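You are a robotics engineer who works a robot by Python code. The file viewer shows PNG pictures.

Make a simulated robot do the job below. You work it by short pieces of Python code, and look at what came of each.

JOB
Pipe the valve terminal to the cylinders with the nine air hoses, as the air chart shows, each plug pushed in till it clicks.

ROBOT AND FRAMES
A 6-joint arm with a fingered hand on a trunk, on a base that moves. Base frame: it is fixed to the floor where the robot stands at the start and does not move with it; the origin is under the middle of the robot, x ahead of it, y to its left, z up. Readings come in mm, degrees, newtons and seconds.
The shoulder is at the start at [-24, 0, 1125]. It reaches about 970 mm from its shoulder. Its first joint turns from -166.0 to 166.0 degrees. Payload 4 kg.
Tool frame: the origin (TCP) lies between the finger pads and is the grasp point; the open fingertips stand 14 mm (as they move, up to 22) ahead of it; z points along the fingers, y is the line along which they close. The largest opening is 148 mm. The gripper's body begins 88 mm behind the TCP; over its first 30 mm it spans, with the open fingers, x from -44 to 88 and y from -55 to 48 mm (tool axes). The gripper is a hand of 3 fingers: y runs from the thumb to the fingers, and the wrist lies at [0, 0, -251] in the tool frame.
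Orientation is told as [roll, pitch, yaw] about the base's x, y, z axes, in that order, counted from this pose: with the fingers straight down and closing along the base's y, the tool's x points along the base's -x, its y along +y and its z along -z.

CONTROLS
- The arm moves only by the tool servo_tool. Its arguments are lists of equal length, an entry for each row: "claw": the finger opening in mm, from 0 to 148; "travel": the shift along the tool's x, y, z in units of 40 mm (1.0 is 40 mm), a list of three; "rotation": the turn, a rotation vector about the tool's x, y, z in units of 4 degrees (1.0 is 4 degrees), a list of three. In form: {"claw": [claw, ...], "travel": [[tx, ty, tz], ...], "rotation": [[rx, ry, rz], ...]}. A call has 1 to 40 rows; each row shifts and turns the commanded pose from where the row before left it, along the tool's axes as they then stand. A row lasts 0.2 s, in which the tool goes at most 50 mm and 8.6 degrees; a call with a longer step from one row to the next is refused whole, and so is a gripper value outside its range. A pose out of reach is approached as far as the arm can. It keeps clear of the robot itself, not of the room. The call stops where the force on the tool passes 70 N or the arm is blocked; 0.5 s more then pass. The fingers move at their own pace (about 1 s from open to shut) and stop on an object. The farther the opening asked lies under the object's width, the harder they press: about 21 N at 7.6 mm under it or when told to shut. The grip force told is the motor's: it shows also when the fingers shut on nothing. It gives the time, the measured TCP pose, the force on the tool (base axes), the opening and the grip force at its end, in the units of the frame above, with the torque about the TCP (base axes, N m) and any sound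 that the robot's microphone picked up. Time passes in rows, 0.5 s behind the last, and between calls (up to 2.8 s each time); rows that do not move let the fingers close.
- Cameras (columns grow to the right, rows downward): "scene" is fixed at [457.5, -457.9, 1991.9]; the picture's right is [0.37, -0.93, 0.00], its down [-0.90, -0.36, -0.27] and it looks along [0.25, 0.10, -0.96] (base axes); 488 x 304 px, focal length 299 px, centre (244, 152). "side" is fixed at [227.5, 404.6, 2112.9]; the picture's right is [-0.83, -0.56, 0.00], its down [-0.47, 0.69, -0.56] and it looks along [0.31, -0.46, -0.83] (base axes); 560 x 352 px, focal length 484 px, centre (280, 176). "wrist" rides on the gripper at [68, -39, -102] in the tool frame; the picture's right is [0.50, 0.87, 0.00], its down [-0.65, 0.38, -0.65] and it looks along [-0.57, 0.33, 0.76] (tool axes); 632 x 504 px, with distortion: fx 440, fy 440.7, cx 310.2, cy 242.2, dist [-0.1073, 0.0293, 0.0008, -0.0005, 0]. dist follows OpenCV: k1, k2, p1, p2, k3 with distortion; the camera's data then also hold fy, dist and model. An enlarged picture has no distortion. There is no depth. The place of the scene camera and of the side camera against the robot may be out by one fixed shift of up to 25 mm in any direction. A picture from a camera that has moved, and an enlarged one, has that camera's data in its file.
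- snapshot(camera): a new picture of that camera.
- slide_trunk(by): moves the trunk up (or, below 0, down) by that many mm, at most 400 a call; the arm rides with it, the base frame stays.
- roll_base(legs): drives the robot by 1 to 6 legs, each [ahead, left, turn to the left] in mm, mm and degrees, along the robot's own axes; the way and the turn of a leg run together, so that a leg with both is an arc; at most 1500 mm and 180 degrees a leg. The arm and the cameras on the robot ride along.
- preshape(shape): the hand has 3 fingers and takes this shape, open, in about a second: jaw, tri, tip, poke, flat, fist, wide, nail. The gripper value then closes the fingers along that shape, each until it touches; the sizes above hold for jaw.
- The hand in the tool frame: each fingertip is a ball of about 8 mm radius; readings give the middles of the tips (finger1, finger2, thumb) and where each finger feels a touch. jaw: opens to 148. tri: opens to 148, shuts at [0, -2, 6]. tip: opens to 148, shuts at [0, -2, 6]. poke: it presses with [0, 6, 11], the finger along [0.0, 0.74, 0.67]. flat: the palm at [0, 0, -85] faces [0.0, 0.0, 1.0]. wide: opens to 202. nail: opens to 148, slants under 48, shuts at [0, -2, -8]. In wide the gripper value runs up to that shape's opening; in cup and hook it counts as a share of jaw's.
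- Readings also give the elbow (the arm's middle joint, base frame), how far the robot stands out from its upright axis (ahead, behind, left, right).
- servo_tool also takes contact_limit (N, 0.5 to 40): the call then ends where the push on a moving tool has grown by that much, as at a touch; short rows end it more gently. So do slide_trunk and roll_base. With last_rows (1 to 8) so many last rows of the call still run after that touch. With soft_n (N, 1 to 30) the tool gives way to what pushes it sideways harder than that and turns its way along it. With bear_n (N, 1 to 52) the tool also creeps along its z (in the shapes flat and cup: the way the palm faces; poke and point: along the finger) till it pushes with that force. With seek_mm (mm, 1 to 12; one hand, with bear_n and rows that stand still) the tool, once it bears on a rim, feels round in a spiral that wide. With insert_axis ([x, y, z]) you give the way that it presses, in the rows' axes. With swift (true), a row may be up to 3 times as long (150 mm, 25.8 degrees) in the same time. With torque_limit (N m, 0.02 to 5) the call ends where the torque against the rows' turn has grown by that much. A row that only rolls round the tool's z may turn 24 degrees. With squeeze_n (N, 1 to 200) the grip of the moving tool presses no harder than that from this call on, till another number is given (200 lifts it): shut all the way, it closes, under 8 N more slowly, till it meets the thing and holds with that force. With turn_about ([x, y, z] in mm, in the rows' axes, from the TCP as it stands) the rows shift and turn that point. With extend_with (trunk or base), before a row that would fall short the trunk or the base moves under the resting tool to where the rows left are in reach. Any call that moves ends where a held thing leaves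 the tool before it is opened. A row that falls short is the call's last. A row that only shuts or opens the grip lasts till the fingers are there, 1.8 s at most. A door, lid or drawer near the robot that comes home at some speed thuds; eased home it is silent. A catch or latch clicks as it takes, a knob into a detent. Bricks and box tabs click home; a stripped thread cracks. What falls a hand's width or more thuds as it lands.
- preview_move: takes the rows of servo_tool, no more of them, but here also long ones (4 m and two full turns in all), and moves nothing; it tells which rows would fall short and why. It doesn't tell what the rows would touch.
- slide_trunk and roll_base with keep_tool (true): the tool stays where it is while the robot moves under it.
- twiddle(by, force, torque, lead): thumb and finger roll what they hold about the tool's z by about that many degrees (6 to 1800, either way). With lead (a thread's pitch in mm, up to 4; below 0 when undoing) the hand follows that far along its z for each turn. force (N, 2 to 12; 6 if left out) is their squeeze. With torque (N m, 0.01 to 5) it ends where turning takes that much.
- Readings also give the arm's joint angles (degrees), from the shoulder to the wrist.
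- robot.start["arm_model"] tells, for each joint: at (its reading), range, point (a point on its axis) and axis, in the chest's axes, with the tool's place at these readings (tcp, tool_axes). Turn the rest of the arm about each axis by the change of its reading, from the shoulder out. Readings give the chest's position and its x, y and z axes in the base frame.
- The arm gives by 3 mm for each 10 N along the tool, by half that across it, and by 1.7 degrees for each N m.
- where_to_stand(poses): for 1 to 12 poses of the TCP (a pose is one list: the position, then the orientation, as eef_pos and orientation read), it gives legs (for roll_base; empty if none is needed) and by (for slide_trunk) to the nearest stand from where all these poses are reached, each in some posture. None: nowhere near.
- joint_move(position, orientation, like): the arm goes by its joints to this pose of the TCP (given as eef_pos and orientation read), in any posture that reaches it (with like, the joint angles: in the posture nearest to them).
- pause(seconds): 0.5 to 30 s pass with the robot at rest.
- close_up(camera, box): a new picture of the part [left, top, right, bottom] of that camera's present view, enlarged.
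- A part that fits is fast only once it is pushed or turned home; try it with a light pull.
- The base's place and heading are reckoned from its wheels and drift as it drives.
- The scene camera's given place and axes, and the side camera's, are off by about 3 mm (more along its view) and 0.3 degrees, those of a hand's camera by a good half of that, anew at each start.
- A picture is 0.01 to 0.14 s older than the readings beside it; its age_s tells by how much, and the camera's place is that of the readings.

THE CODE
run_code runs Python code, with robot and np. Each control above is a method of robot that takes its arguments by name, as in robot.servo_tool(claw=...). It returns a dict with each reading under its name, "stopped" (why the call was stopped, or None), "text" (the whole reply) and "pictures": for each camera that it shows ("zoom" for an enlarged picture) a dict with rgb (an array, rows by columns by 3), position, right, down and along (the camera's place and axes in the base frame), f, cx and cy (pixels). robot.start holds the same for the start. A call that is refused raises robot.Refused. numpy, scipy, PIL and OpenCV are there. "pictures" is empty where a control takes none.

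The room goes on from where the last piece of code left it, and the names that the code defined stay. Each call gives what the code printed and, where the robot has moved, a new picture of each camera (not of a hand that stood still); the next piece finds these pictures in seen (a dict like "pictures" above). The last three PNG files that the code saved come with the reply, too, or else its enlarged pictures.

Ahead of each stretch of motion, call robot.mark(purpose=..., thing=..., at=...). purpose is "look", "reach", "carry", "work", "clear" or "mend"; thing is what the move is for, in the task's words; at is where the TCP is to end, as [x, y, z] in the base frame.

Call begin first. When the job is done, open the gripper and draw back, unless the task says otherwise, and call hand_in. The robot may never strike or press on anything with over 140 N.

Request:
begin()

```text
The code runs in /workdir/runs/start0.
time_s: 0.0
eef_pos: [260.2, -373.3, 1130.3]
orientation: [0.0, 0.0, 0.0]
contact_force: [-0.3, 1.1, -0.2]
wrist_torque: [0.03, -0.01, 0.02]
gripper_width: 147.8
finger_force: 0.0
shape: jaw
fingertips: [[71.5, 40.7, 6.1], [-71.0, 41.3, 6.5], [-0.2, -82.2, 6.1]]
joint angles: [56.3, 10.9, 0.0, 97.1, 6.9, 67.9, -148.7]
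elbow: [83.6, -90.7, 1474.7]
trunk travel left (down, up): [-275.0, 42.0]
robot x, y, heading: [2.7, -0.6, 0.1]
stands out: [343.0, 278.0, 360.0, 464.0]
chest position: [-54.0, -1.2, 1128.2]
chest axes: [[0.9912, 0.0, -0.1322], [0.0, 1.0, 0.0], [0.1322, 0.0, 0.9912]]
at 0 s; pictures: scene, wrist, side
```

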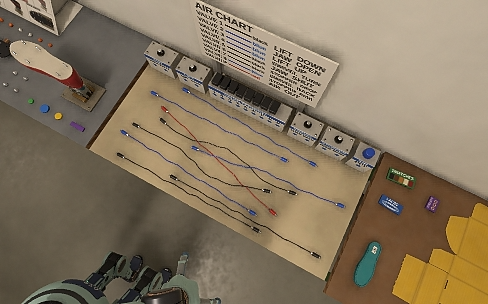

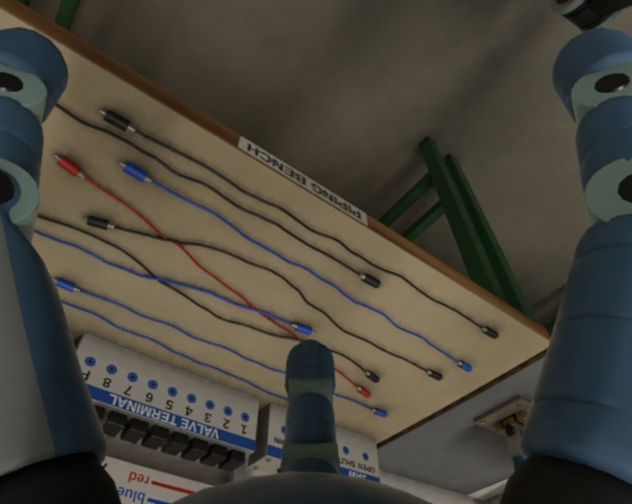

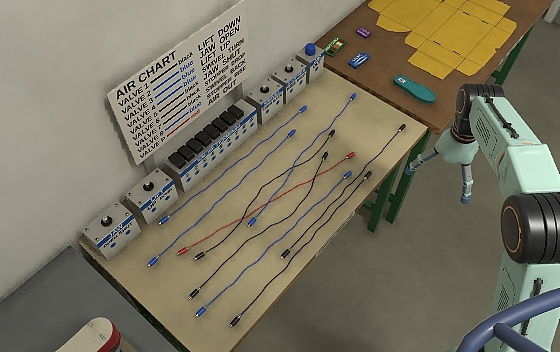

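```python
import numpy as np, cv2, os
from PIL import Image
print(robot.start.keys())
for k,v in robot.start['pictures'].items():
    print(k,{a:(b if a!='rgb' else b.shape) for a,b in v.items()})
print(robot.start['arm_model'])
print(os.getcwd())
r=robot.close_up(camera='side',box=[95,15,265,175])
print(r.keys())
print({a:(b if a!='rgb' else b.shape) for a,b in r['pictures']['zoom'].items()})
r=robot.close_up(camera='scene',box=[185,0,345,115])
```

```text
dict_keys(['stopped', 'text', 'time_s', 'eef_pos', 'orientation', 'contact_force', 'wrist_torque', 'gripper_width', 'finger_force', 'shape', 'fingertips', 'joint angles', 'elbow', 'trunk travel left (down, up)', 'robot x, y, heading', 'stands out', 'chest position', 'chest axes', 'pictures', 'arm_model'])
scene {'position': array([ 457.5, -457.9, 1991.9]), 'right': array([ 0.3705, -0.9288,  0.    ]), 'down': array([-0.8953, -0.3571, -0.2661]), 'along': array([ 0.2472,  0.0986, -0.9639]), 'f': 299.1, 'cx': 244.0, 'cy': 152.0, 'age_s': 0.042, 'rgb': (304, 488, 3)}
wrist {'position': array([ 194.4, -411.2, 1232.3]), 'right': array([-5.006e-01,  8.657e-01,  2.000e-04]), 'down': array([0.6544, 0.3783, 0.6547]), 'along': array([ 0.5667,  0.3278, -0.756 ]), 'f': 440.0, 'cx': 310.2, 'cy': 242.2, 'fy': 440.7, 'dist': array([-0.1073,  0.0293,  0.0008, -0.0005,  0.    ]), 'model': 'radial', 'age_s': 0.039, 'rgb': (504, 632, 3)}
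side {'position': array([ 227.5,  404.6, 2112.9]), 'right': array([-0.8272, -0.562 ,  0.    ]), 'down': array([-0.4663,  0.6864, -0.5581]), 'along': array([ 0.3136, -0.4616, -0.8298]), 'f': 483.6, 'cx': 280.0, 'cy': 176.0, 'age_s': 0.046, 'rgb': (352, 560, 3)}
{'at': [56.32, 10.89, 0.0, 97.08, 6.86, 67.91, -148.68], 'range': [[-164.0, 164.0], [-84.0, 118.0], [0.0, 0.0], [2.0, 147.0], [-164.0, 164.0], [-115.0, 115.0], [-172.0, 172.0]], 'point': [[30.0, 0.0, -167.5], [30.0, 0.0, 0.0], [41.8, -17.7, 110.3], [89.9, -89.9, 360.5], [154.8, -187.2, 362.5], [278.8, -373.2, 290.0], [288.1, -373.2, 220.6]], 'axis': [[0.0, 0.0, -1.0], [0.8321, 0.5546, 0.0], [0.0, 0.0, 0.0], [0.8321, 0.5546, 0.0], [0.5276, -0.7915, -0.3085], [0.8466, 0.52, 0.1136], [0.133, 0.0, -0.9911]], 'slides': [False, False, False, False, False, False, False], 'tcp': [312.1, -373.2, 41.6], 'tool_axes': [[-0.9911, -0.0002, -0.133], [-0.0002, 1.0, -0.0001], [0.133, 0.0, -0.9911]]}
/workdir/runs/start0
dict_keys(['stopped', 'text', '2.20 times; it has an f, cx and cy of its own', 'pictures'])
{'position': array([ 227.5,  404.6, 2112.9]), 'right': array([-0.8272, -0.562 ,  0.    ]), 'down': array([-0.4663,  0.6864, -0.5581]), 'along': array([ 0.3136, -0.4616, -0.8298]), 'f': 1063.8, 'cx': 500.0, 'cy': 354.2, 'age_s': 0.046, 'rgb': (352, 560, 3)}
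at 0 s; pictures: 002_zoom.png, 003_zoom.png
```

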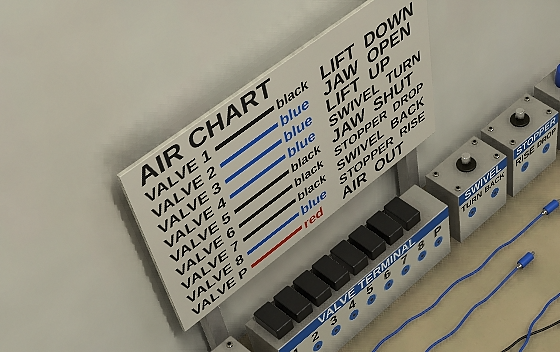

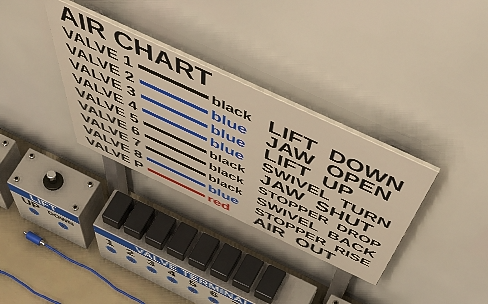

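```python
def zoom(cam,box,name=None):
    r=robot.close_up(camera=cam,box=box)
    p=r['pictures']['zoom']
    if name: Image.fromarray(p['rgb']).save(name)
    return p
def big(p,name,s=2):
    im=Image.fromarray(p['rgb']); im=im.resize((im.width*s,im.height*s),Image.LANCZOS); im.save(name)
p=zoom('side',[135,50,215,110]); big(p,'a.png')
p=zoom('side',[135,85,215,145]); big(p,'b.png')
p=zoom('side',[165,25,250,115]); big(p,'c.png')
```

```text
at 0 s; pictures: a.png, b.png, c.png
```

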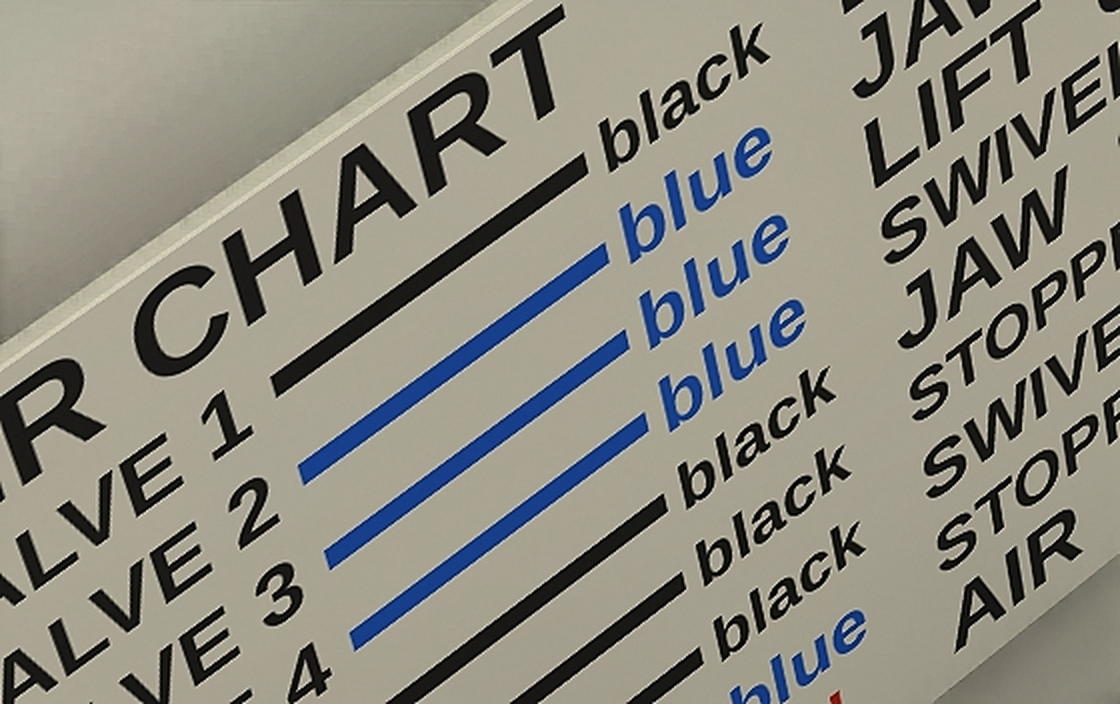

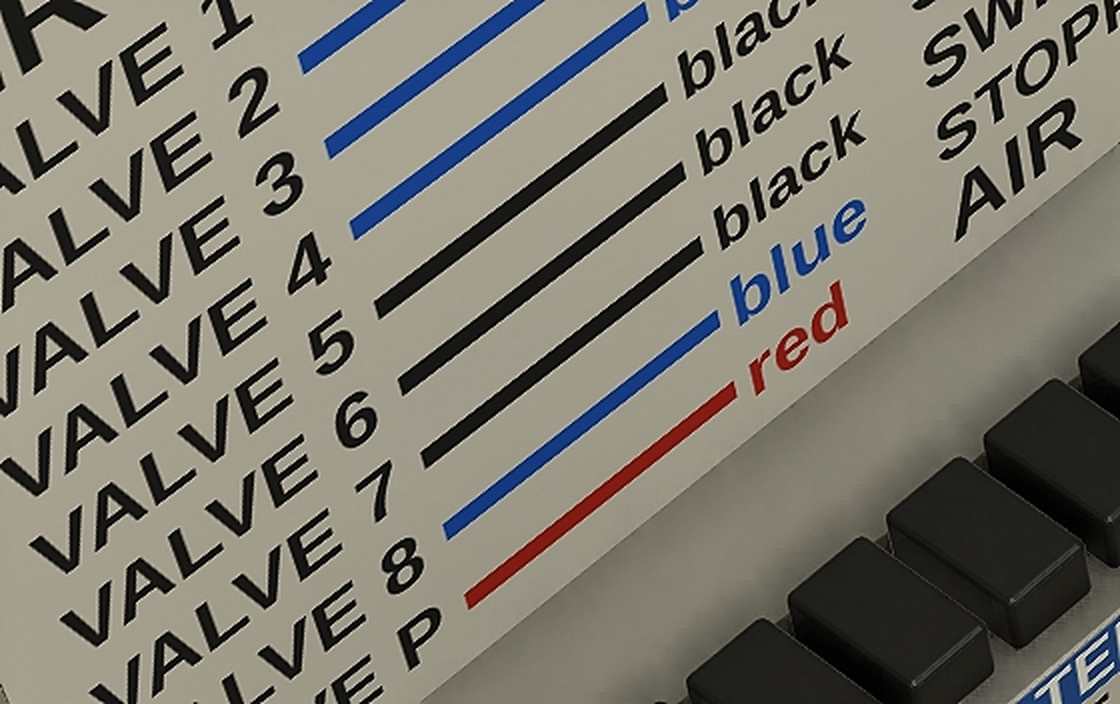

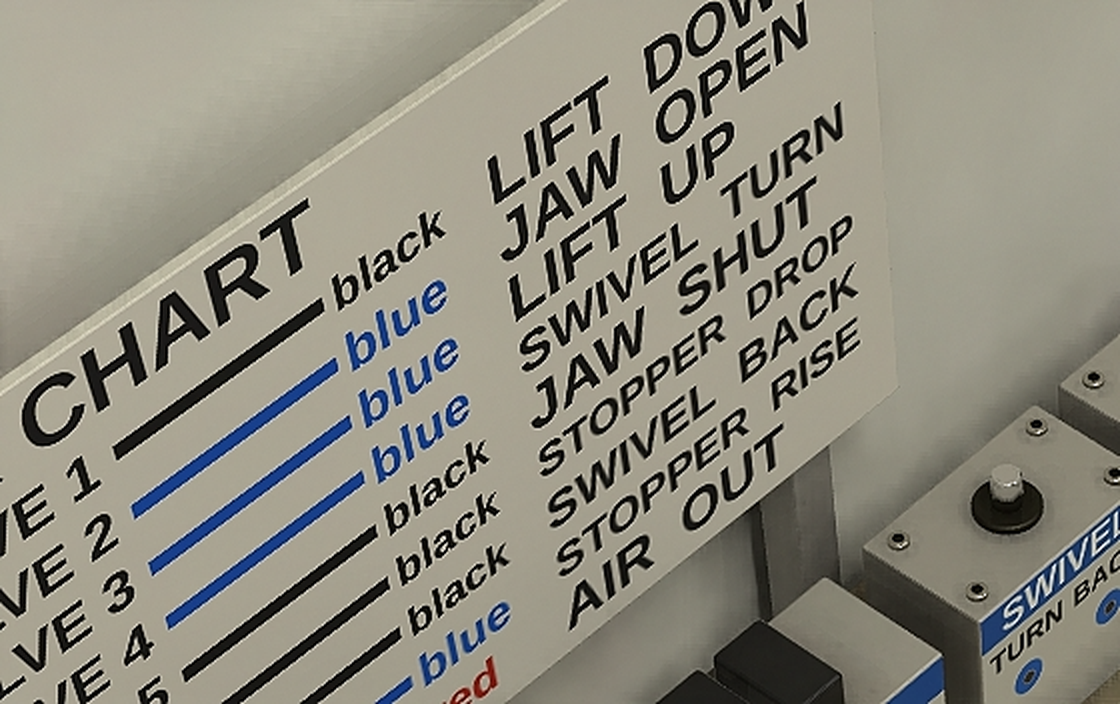

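```python
Z={}
Z['s1']=zoom('side',[80,165,190,265]); big(Z['s1'],'a.png')
Z['s2']=zoom('side',[160,105,270,195]); big(Z['s2'],'b.png')
Z['s3']=zoom('side',[240,40,340,130]); big(Z['s3'],'c.png')
```

```text
at 0 s; pictures: a.png, b.png, c.png
```

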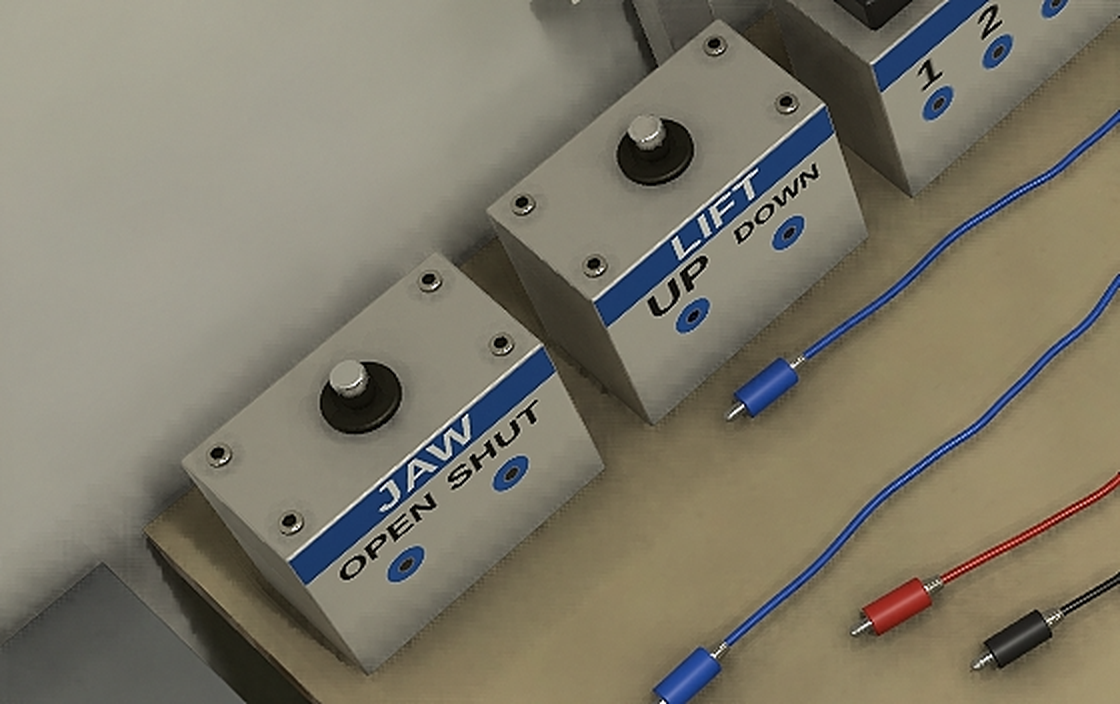

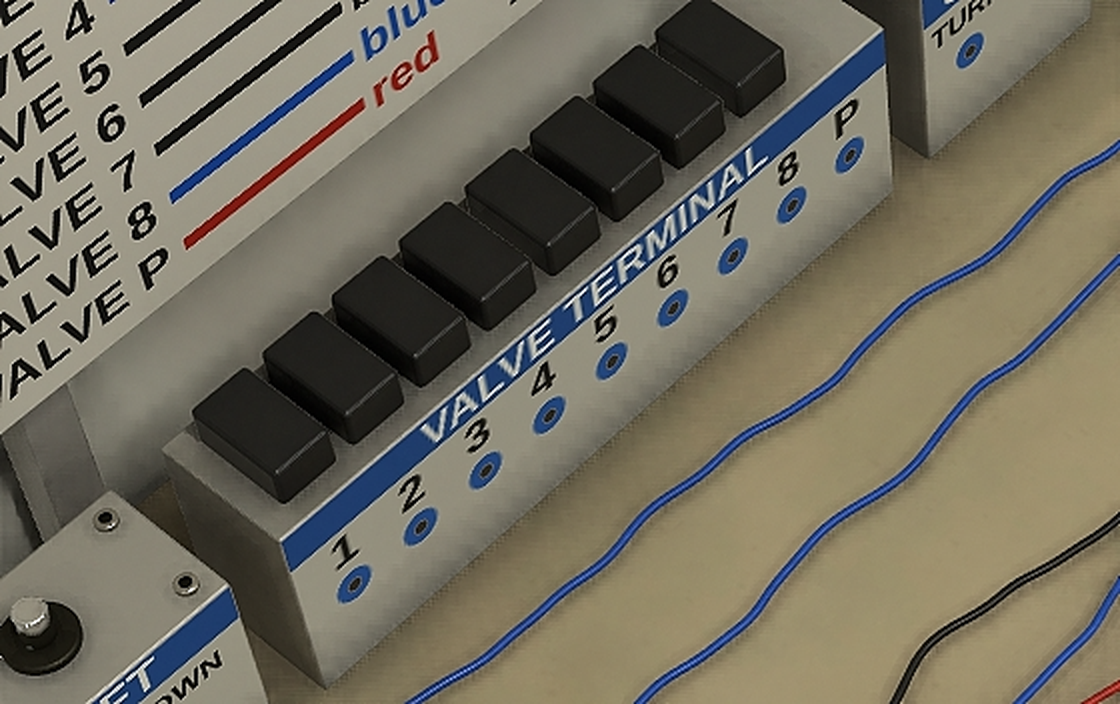

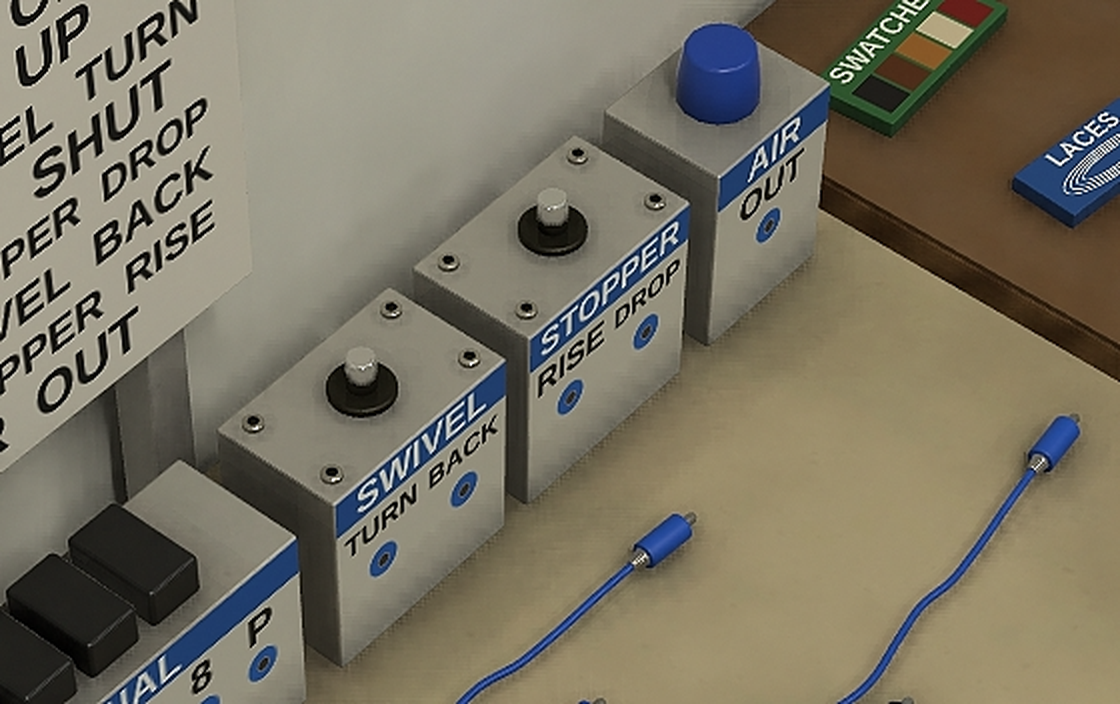

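```python
Z['c1']=zoom('scene',[135,40,225,105]); big(Z['c1'],'a.png')
Z['c2']=zoom('scene',[200,70,300,140]); big(Z['c2'],'b.png')
Z['c3']=zoom('scene',[285,105,385,180]); big(Z['c3'],'c.png')
```

```text
at 0 s; pictures: a.png, b.png, c.png
```

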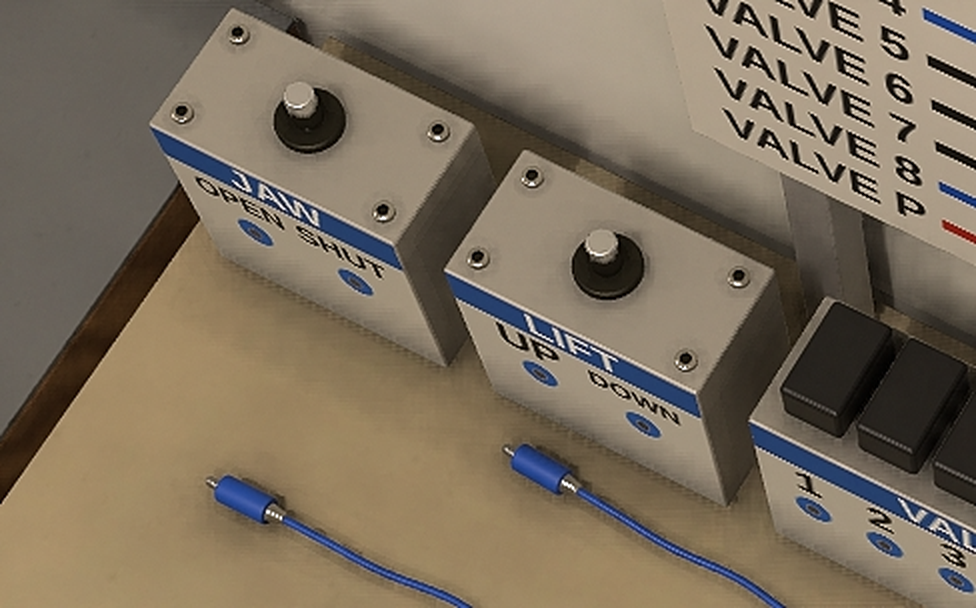

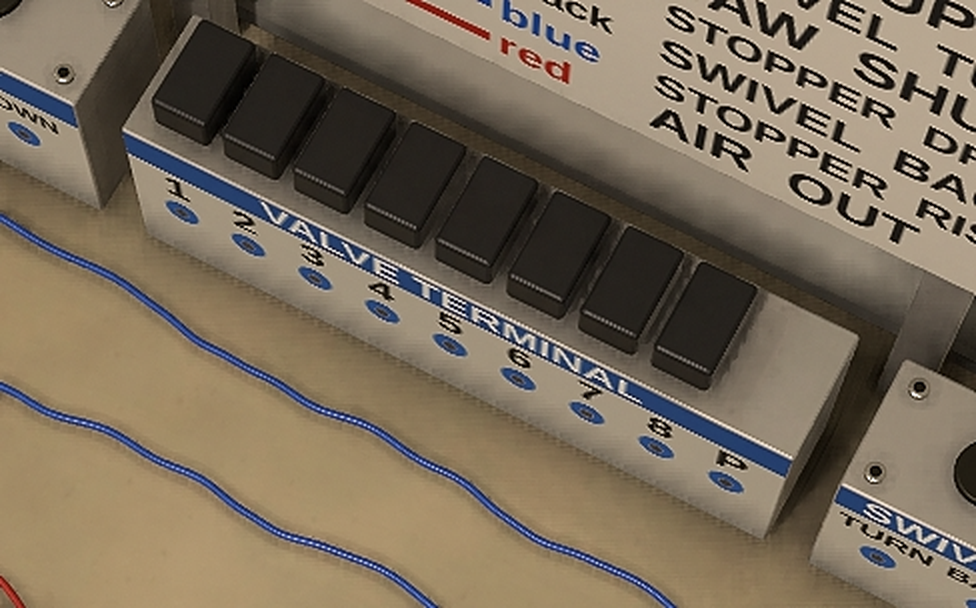

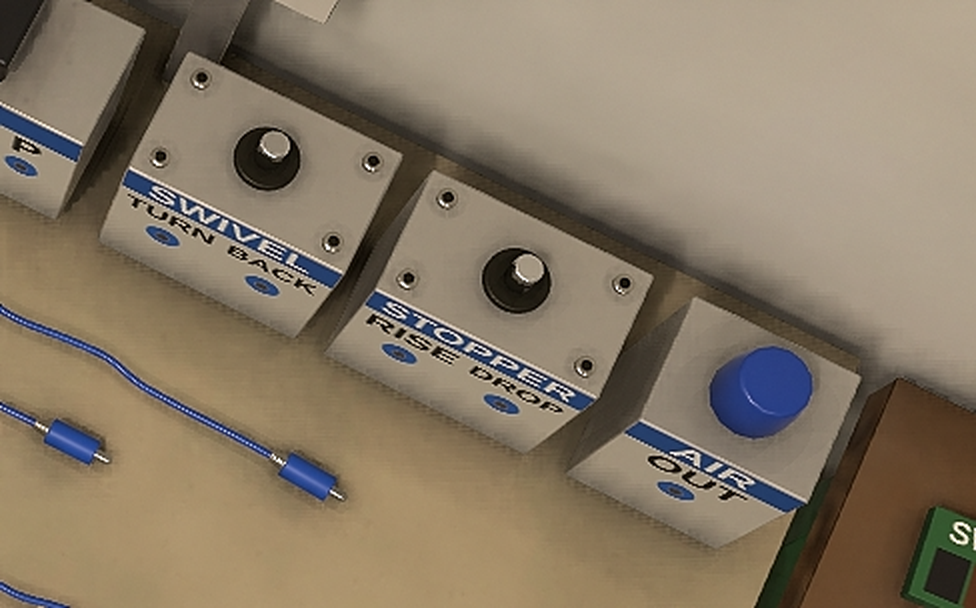

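```python
def ray(p,u,v):
    if 'dist' in p and p.get('dist') is not None and np.any(np.array(p['dist'])!=0):
        K=np.array([[p['f'],0,p['cx']],[0,p.get('fy',p['f']),p['cy']],[0,0,1]])
        x,y=cv2.undistortPoints(np.array([[[u,v]]],float),K,np.array(p['dist'],float))[0,0]
    else:
        x=(u-p['cx'])/p['f']; y=(v-p['cy'])/p.get('fy',p['f'])
    d=p['along']+x*p['right']+y*p['down']
    return np.array(p['position'],float),d/np.linalg.norm(d)
def proj(p,X):
    X=np.atleast_2d(np.array(X,float))-p['position']
    c=np.stack([X@p['right'],X@p['down'],X@p['along']],1)
    if 'dist' in p and p.get('dist') is not None and np.any(np.array(p['dist'])!=0):
        K=np.array([[p['f'],0,p['cx']],[0,p.get('fy',p['f']),p['cy']],[0,0,1]])
        return cv2.projectPoints(c,np.zeros(3),np.zeros(3),K,np.array(p['dist'],float))[0][:,0]
    return np.stack([p['cx']+p['f']*c[:,0]/c[:,2],p['cy']+p.get('fy',p['f'])*c[:,1]/c[:,2]],1)
def tri(rs):
    A=np.zeros((3,3));b=np.zeros(3)
    for o,d in rs:
        M=np.eye(3)-np.outer(d,d);A+=M;b+=M@o
    X=np.linalg.solve(A,b)
    return X,[np.linalg.norm(np.cross(X-o,d)) for o,d in rs]
def onplane(r,axis,val):
    o,d=r; return o+d*(val-o[axis])/d[axis]
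pp={'JO':(('s1',405,564),('c1',255,232)),'JS':(('s1',510,473),('c1',356,281)),'LU':(('s1',692,316),('c1',540,373)),'LD':(('s1',788,232),('c1',643,423)),
'1':(('s2',353,584),('c2',182,212)),'2':(('s2',420,527),('c2',248,244)),'3':(('s2',485,470),('c2',315,278)),'4':(('s2',548,415),('c2',382,311)),'5':(('s2',611,361),('c2',450,344)),'6':(('s2',672,308),('c2',518,378)),'7':(('s2',733,256),('c2',587,412)),'8':(('s2',792,205),('c2',656,447)),'P':(('s2',849,154),('c2',726,482)),
'ST':(('s3',383,559),('c3',163,236)),'SB':(('s3',463,489),('c3',262,286)),'RI':(('s3',569,397),('c3',399,354)),'DR':(('s3',645,332),('c3',501,404)),'AO':(('s3',768,225),('c3',676,491))}
def refine(p,u,v,r=11):
    im=p['rgb'].astype(float)
    u0,v0=int(round(u)),int(round(v))
    sub=im[v0-r:v0+r+1,u0-r:u0+r+1]
    w=sub[...,2]-sub[...,0]
    m=(w>25).astype(np.uint8)
    n,lab=cv2.connectedComponents(m)
    best=max(range(1,n),key=lambda i:(lab==i).sum())
    pts=np.argwhere(lab==best)[:,::-1]
    h=cv2.convexHull(pts.astype(np.int32)); M=cv2.moments(h)
    return u0-r+M['m10']/M['m00'],v0-r+M['m01']/M['m00']
ports0={};portrays={}
for k,obs in pp.items():
    rs=[]
    for z,u,v in obs:
        uu,vv=refine(Z[z],u/2,v/2)
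        rs.append(ray(Z[z],uu+.5,vv+.5))
    X,e=tri(rs);ports0[k]=X;portrays[k]=rs
    print(k,X.round(1),np.round(e,1))
```

```text
JO [976.4 166.5 834.7] [0.8 0.8]
JS [970.3 111.8 834.6] [0.8 0.8]
LU [958.7  12.2 835.3] [0.8 0.8]
LD [952.4 -42.5 835.6] [0.8 0.8]
1 [ 942.1 -131.6  835.9] [0.8 0.8]
2 [ 937.7 -168.3  836.8] [0.8 0.8]
3 [ 933.6 -205.2  836.5] [0.9 0.9]
4 [ 929.  -241.7  837.6] [1. 1.]
5 [ 924.9 -278.5  837.4] [0.9 0.9]
6 [ 921.  -315.5  837.1] [0.9 0.9]
7 [ 916.6 -352.1  837.5] [0.9 0.9]
8 [ 912.4 -388.7  837.6] [0.9 0.9]
P [ 908.4 -425.7  837.4] [0.9 0.9]
ST [ 899.1 -504.4  838.3] [1. 1.]
SB [ 893.1 -559.3  837.8] [0.9 0.9]
RI [ 884.5 -633.6  838.5] [1. 1.]
DR [ 878.1 -687.7  839.1] [1. 1.]
AO [ 867.9 -779.9  838.6] [1. 1.]
at 0 s; pictures: none, as the robot has not moved
```

```python
Z['c4']=zoom('scene',[105,80,245,200]); big(Z['c4'],'a.png')
Z['c5']=zoom('scene',[225,145,365,270]); big(Z['c5'],'b.png')
Z['w1']=zoom('wrist',[60,320,400,504]); big(Z['w1'],'c.png')
```

```text
at 0 s; pictures: a.png, b.png, c.png
```

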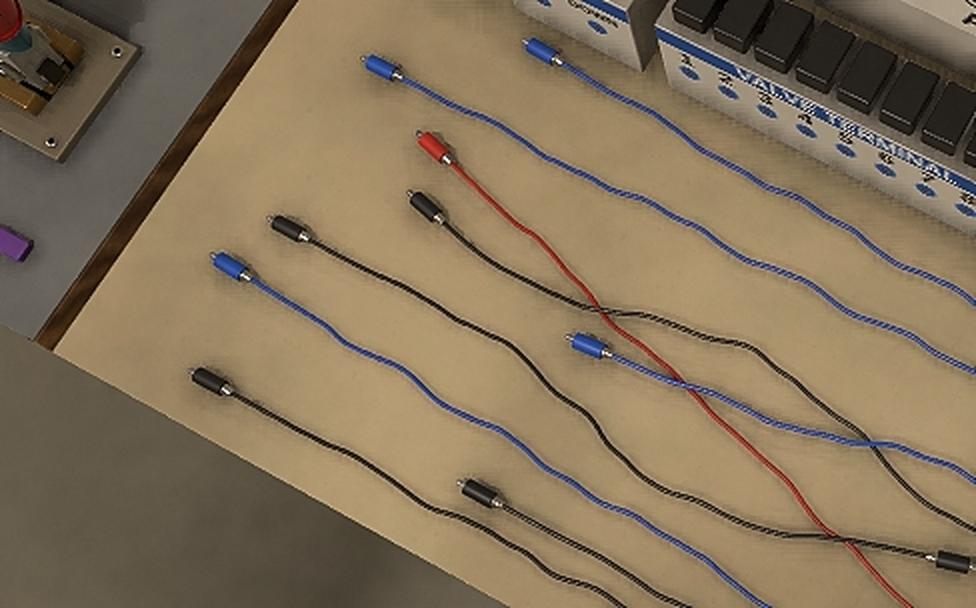

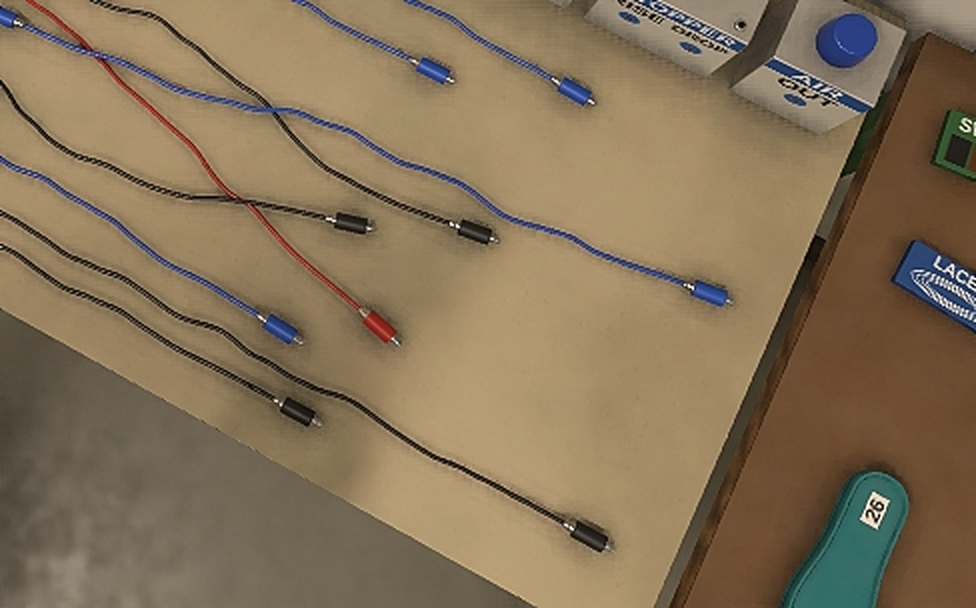

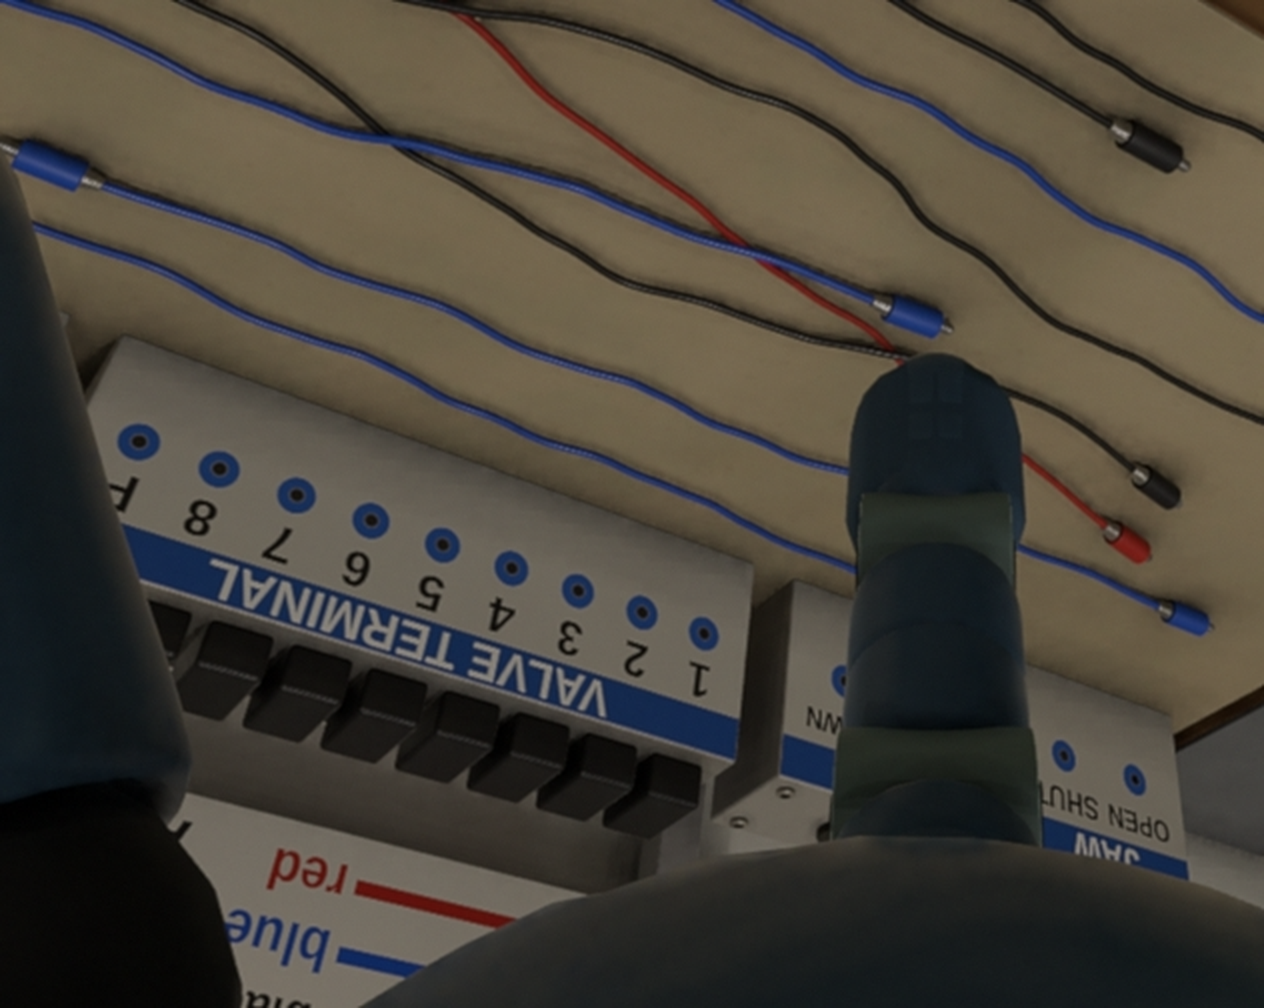

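```python
Z['s4']=zoom('side',[135,205,305,335]); big(Z['s4'],'a.png')
Z['s5']=zoom('side',[275,85,420,195]); big(Z['s5'],'b.png')
Z['w2']=zoom('wrist',[40,90,170,240]); big(Z['w2'],'c.png')
```

```text
at 0 s; pictures: a.png, b.png, c.png
```

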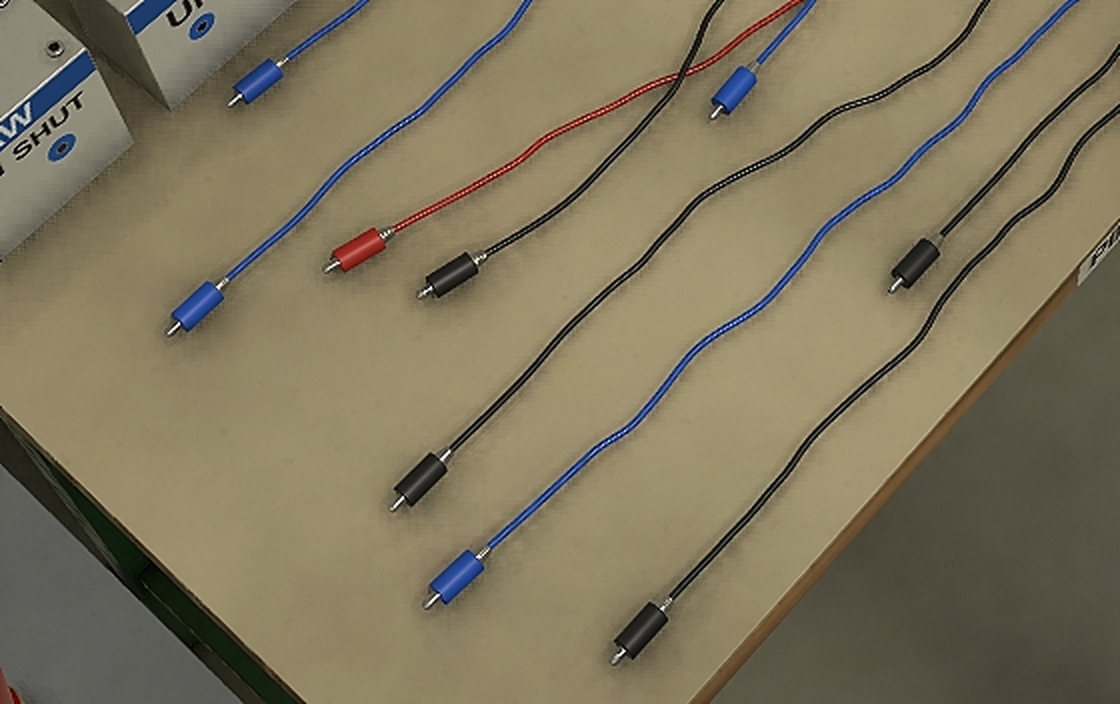

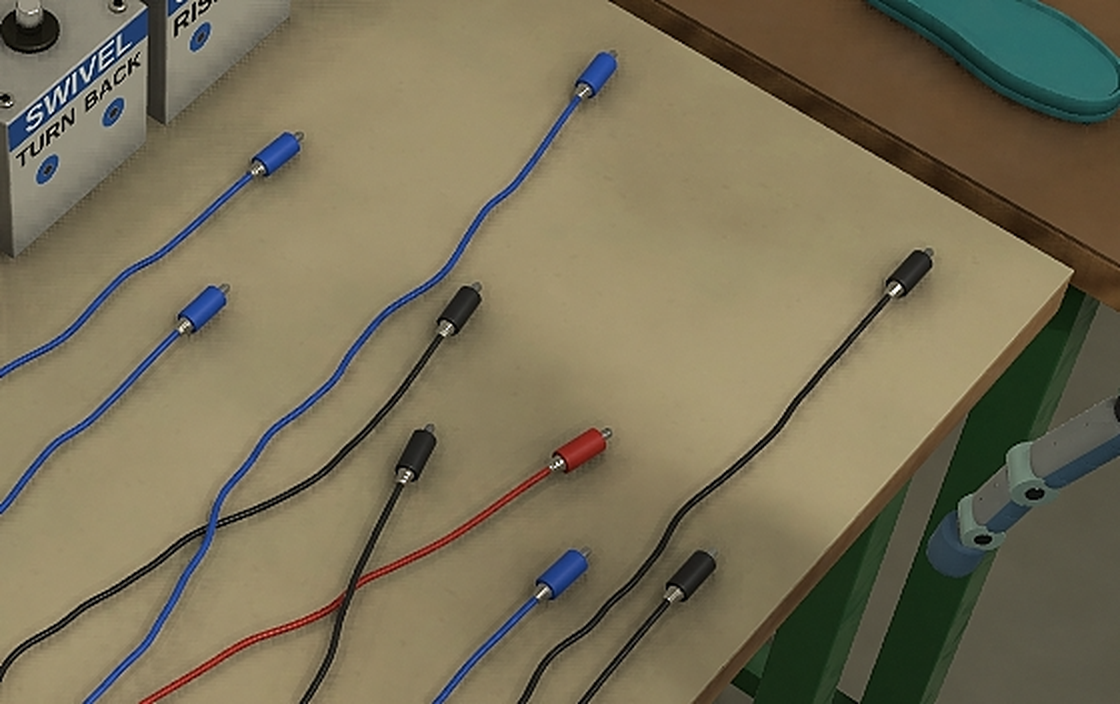

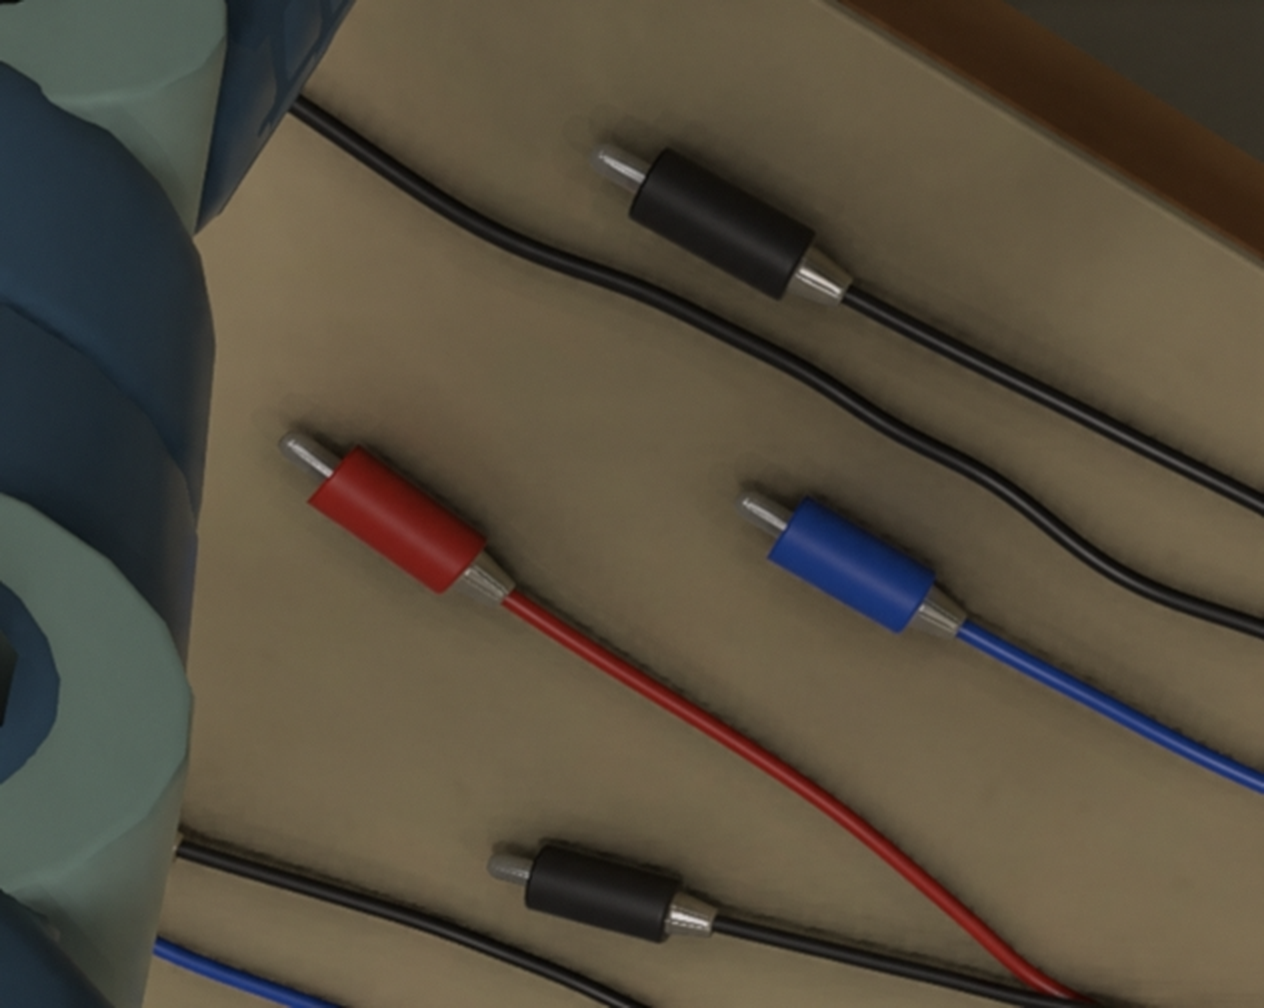

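```python
# plug centres (2x px)
pl={'B1L':(('c4',541,50),('s4',259,80)),'B2L':(('c4',381,67),('s4',198,305)),'RL':(('c4',434,146),('s4',359,250)),'K1L':(('c4',425,206),('s4',452,275)),
'B3L':(('c4',588,346),('s4',734,90),('w1',915,317)),'K2L':(('c4',288,228),('s4',421,479)),'B4L':(('c4',229,266),('s4',456,577)),'K3L':(('c4',479,492),('s4',916,263),('w1',1152,146)),'K4L':(('c4',209,380),('s4',641,630)),
'B1R':(('c5',574,90),('s5',276,152)),'B2R':(('c5',433,70),('s5',202,307),('w1',50,165)),'B3R':(('c5',709,293),('s5',598,73)),'K1R':(('c5',475,232),('s5',461,308)),'K2R':(('c5',350,223),('s5',416,453),('w2',604,893)),'RR':(('c5',379,326),('s5',581,450),('w2',397,519)),'B4R':(('c5',281,328),('s5',562,572),('w2',851,565)),'K3R':(('c5',589,535),('s5',910,273)),'K4R':(('c5',297,411),('s5',691,574),('w2',721,223))}
plug0={};W=[]
for k,obs in pl.items():
    rs=[ray(Z[z],u/2,v/2) for z,u,v in obs[:2]]
    X,e=tri(rs);plug0[k]=X
    print(k,X.round(1),np.round(e,1))
    if len(obs)>2: z,u,v=obs[2];W.append((k,X,ray(Z[z],u/2,v/2)))
for k,(u,v) in {'P':(139,441),'8':(219,468),'7':(296,495),'6':(371,520),'5':(442,544),'4':(511,568),'3':(577,591),'2':(641,612),'1':(704,633),'JS':(1063,755),'JO':(1134,779)}.items():
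    W.append((k,ports0[k],ray(Z['w1'],u/2+.25,v/2+.25)))
A=np.zeros((3,3));b=np.zeros(3)
for k,X,(o,d) in W:
    M=np.eye(3)-np.outer(d,d);A+=M;b+=M@(o-X)
sh=np.linalg.solve(A,b);print('shift',sh,np.linalg.eigvalsh(A))
for k,X,(o,d) in W:
    M=np.eye(3)-np.outer(d,d);print(k,(M@(X+sh-o)).round(1))
```

```text
B1L [930.6   8.2 796.4] [1.4 1.4]
B2L [865.2 130.7 795.2] [1.2 1.2]
RL [815.6  56.4 793.5] [1.6 1.6]
K1L [763.3  39.3 794.1] [1.5 1.5]
B3L [ 702.2 -139.3  795.6] [1. 1.]
K2L [703.  137.9 793.7] [1.4 1.4]
B4L [654.6 168.  794.1] [1.3 1.3]
K3L [ 557.8 -108.4  795.1] [2.1 2.1]
K4L [560.5 136.7 794.3] [1.8 1.8]
B1R [ 820.8 -615.4  799. ] [1.3 1.3]
B2R [ 793.9 -499.3  797.5] [1. 1.]
B3R [ 700.4 -770.1  799.1] [1.6 1.6]
K1R [ 677.2 -577.7  797.8] [1.5 1.5]
K2R [ 646.2 -479.7  798.3] [1.2 1.2]
RR [ 576.4 -531.   797. ] [2. 2.]
B4R [ 545.9 -458.   796.4] [1.7 1.7]
K3R [ 486.8 -738.6  795.9] [2.2 2.2]
K4R [ 490.2 -493.4  797.5] [1.7 1.7]
shift [-14.66189405   3.81839866  -2.52051634] [ 1.50903254 16.85477778 17.63618969]
B3L [-0.4  1.1  0.3]
K3L [-0.5  2.3  1.1]
B2R [ 1.  -0.7  1.4]
K2R [1.1 0.5 1. ]
RR [-0.2 -0.1 -0.2]
B4R [-0.1  0.3 -0.1]
K4R [-0.3  1.1 -0.4]
P [ 0.2 -1.3  0.4]
8 [ 0.3 -0.6  0.5]
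7 [ 0.2 -0.5  0.2]
6 [ 0.1 -0.8  0.1]
5 [0.2 0.  0.3]
4 [0.1 0.1 0.2]
3 [-0.3 -0.1 -0.7]
2 [-0.2  0.3 -0.2]
1 [-0.2 -0.5 -0.7]
JS [-0.5 -0.5 -1.7]
JO [-0.4 -0.6 -1.7]
at 0 s; pictures: none, as the robot has not moved
```

```python
p=zoom('side',[400,90,520,215]); big(p,'a.png')
p=zoom('scene',[60,220,230,304]); big(p,'b.png')
p=zoom('wrist',[250,320,370,490]); big(p,'c.png',1)
print(robot.start['text'])
```

```text
time_s: 0.0
eef_pos: [260.2, -373.3, 1130.3]
orientation: [0.0, 0.0, 0.0]
contact_force: [-0.3, 1.1, -0.2]
wrist_torque: [0.03, -0.01, 0.02]
gripper_width: 147.8
finger_force: 0.0
shape: jaw
fingertips: [[71.5, 40.7, 6.1], [-71.0, 41.3, 6.5], [-0.2, -82.2, 6.1]]
joint angles: [56.3, 10.9, 0.0, 97.1, 6.9, 67.9, -148.7]
elbow: [83.6, -90.7, 1474.7]
trunk travel left (down, up): [-275.0, 42.0]
robot x, y, heading: [2.7, -0.6, 0.1]
stands out: [343.0, 278.0, 360.0, 464.0]
chest position: [-54.0, -1.2, 1128.2]
chest axes: [[0.9912, 0.0, -0.1322], [0.0, 1.0, 0.0], [0.1322, 0.0, 0.9912]]
at 0 s; pictures: a.png, b.png, c.png
```

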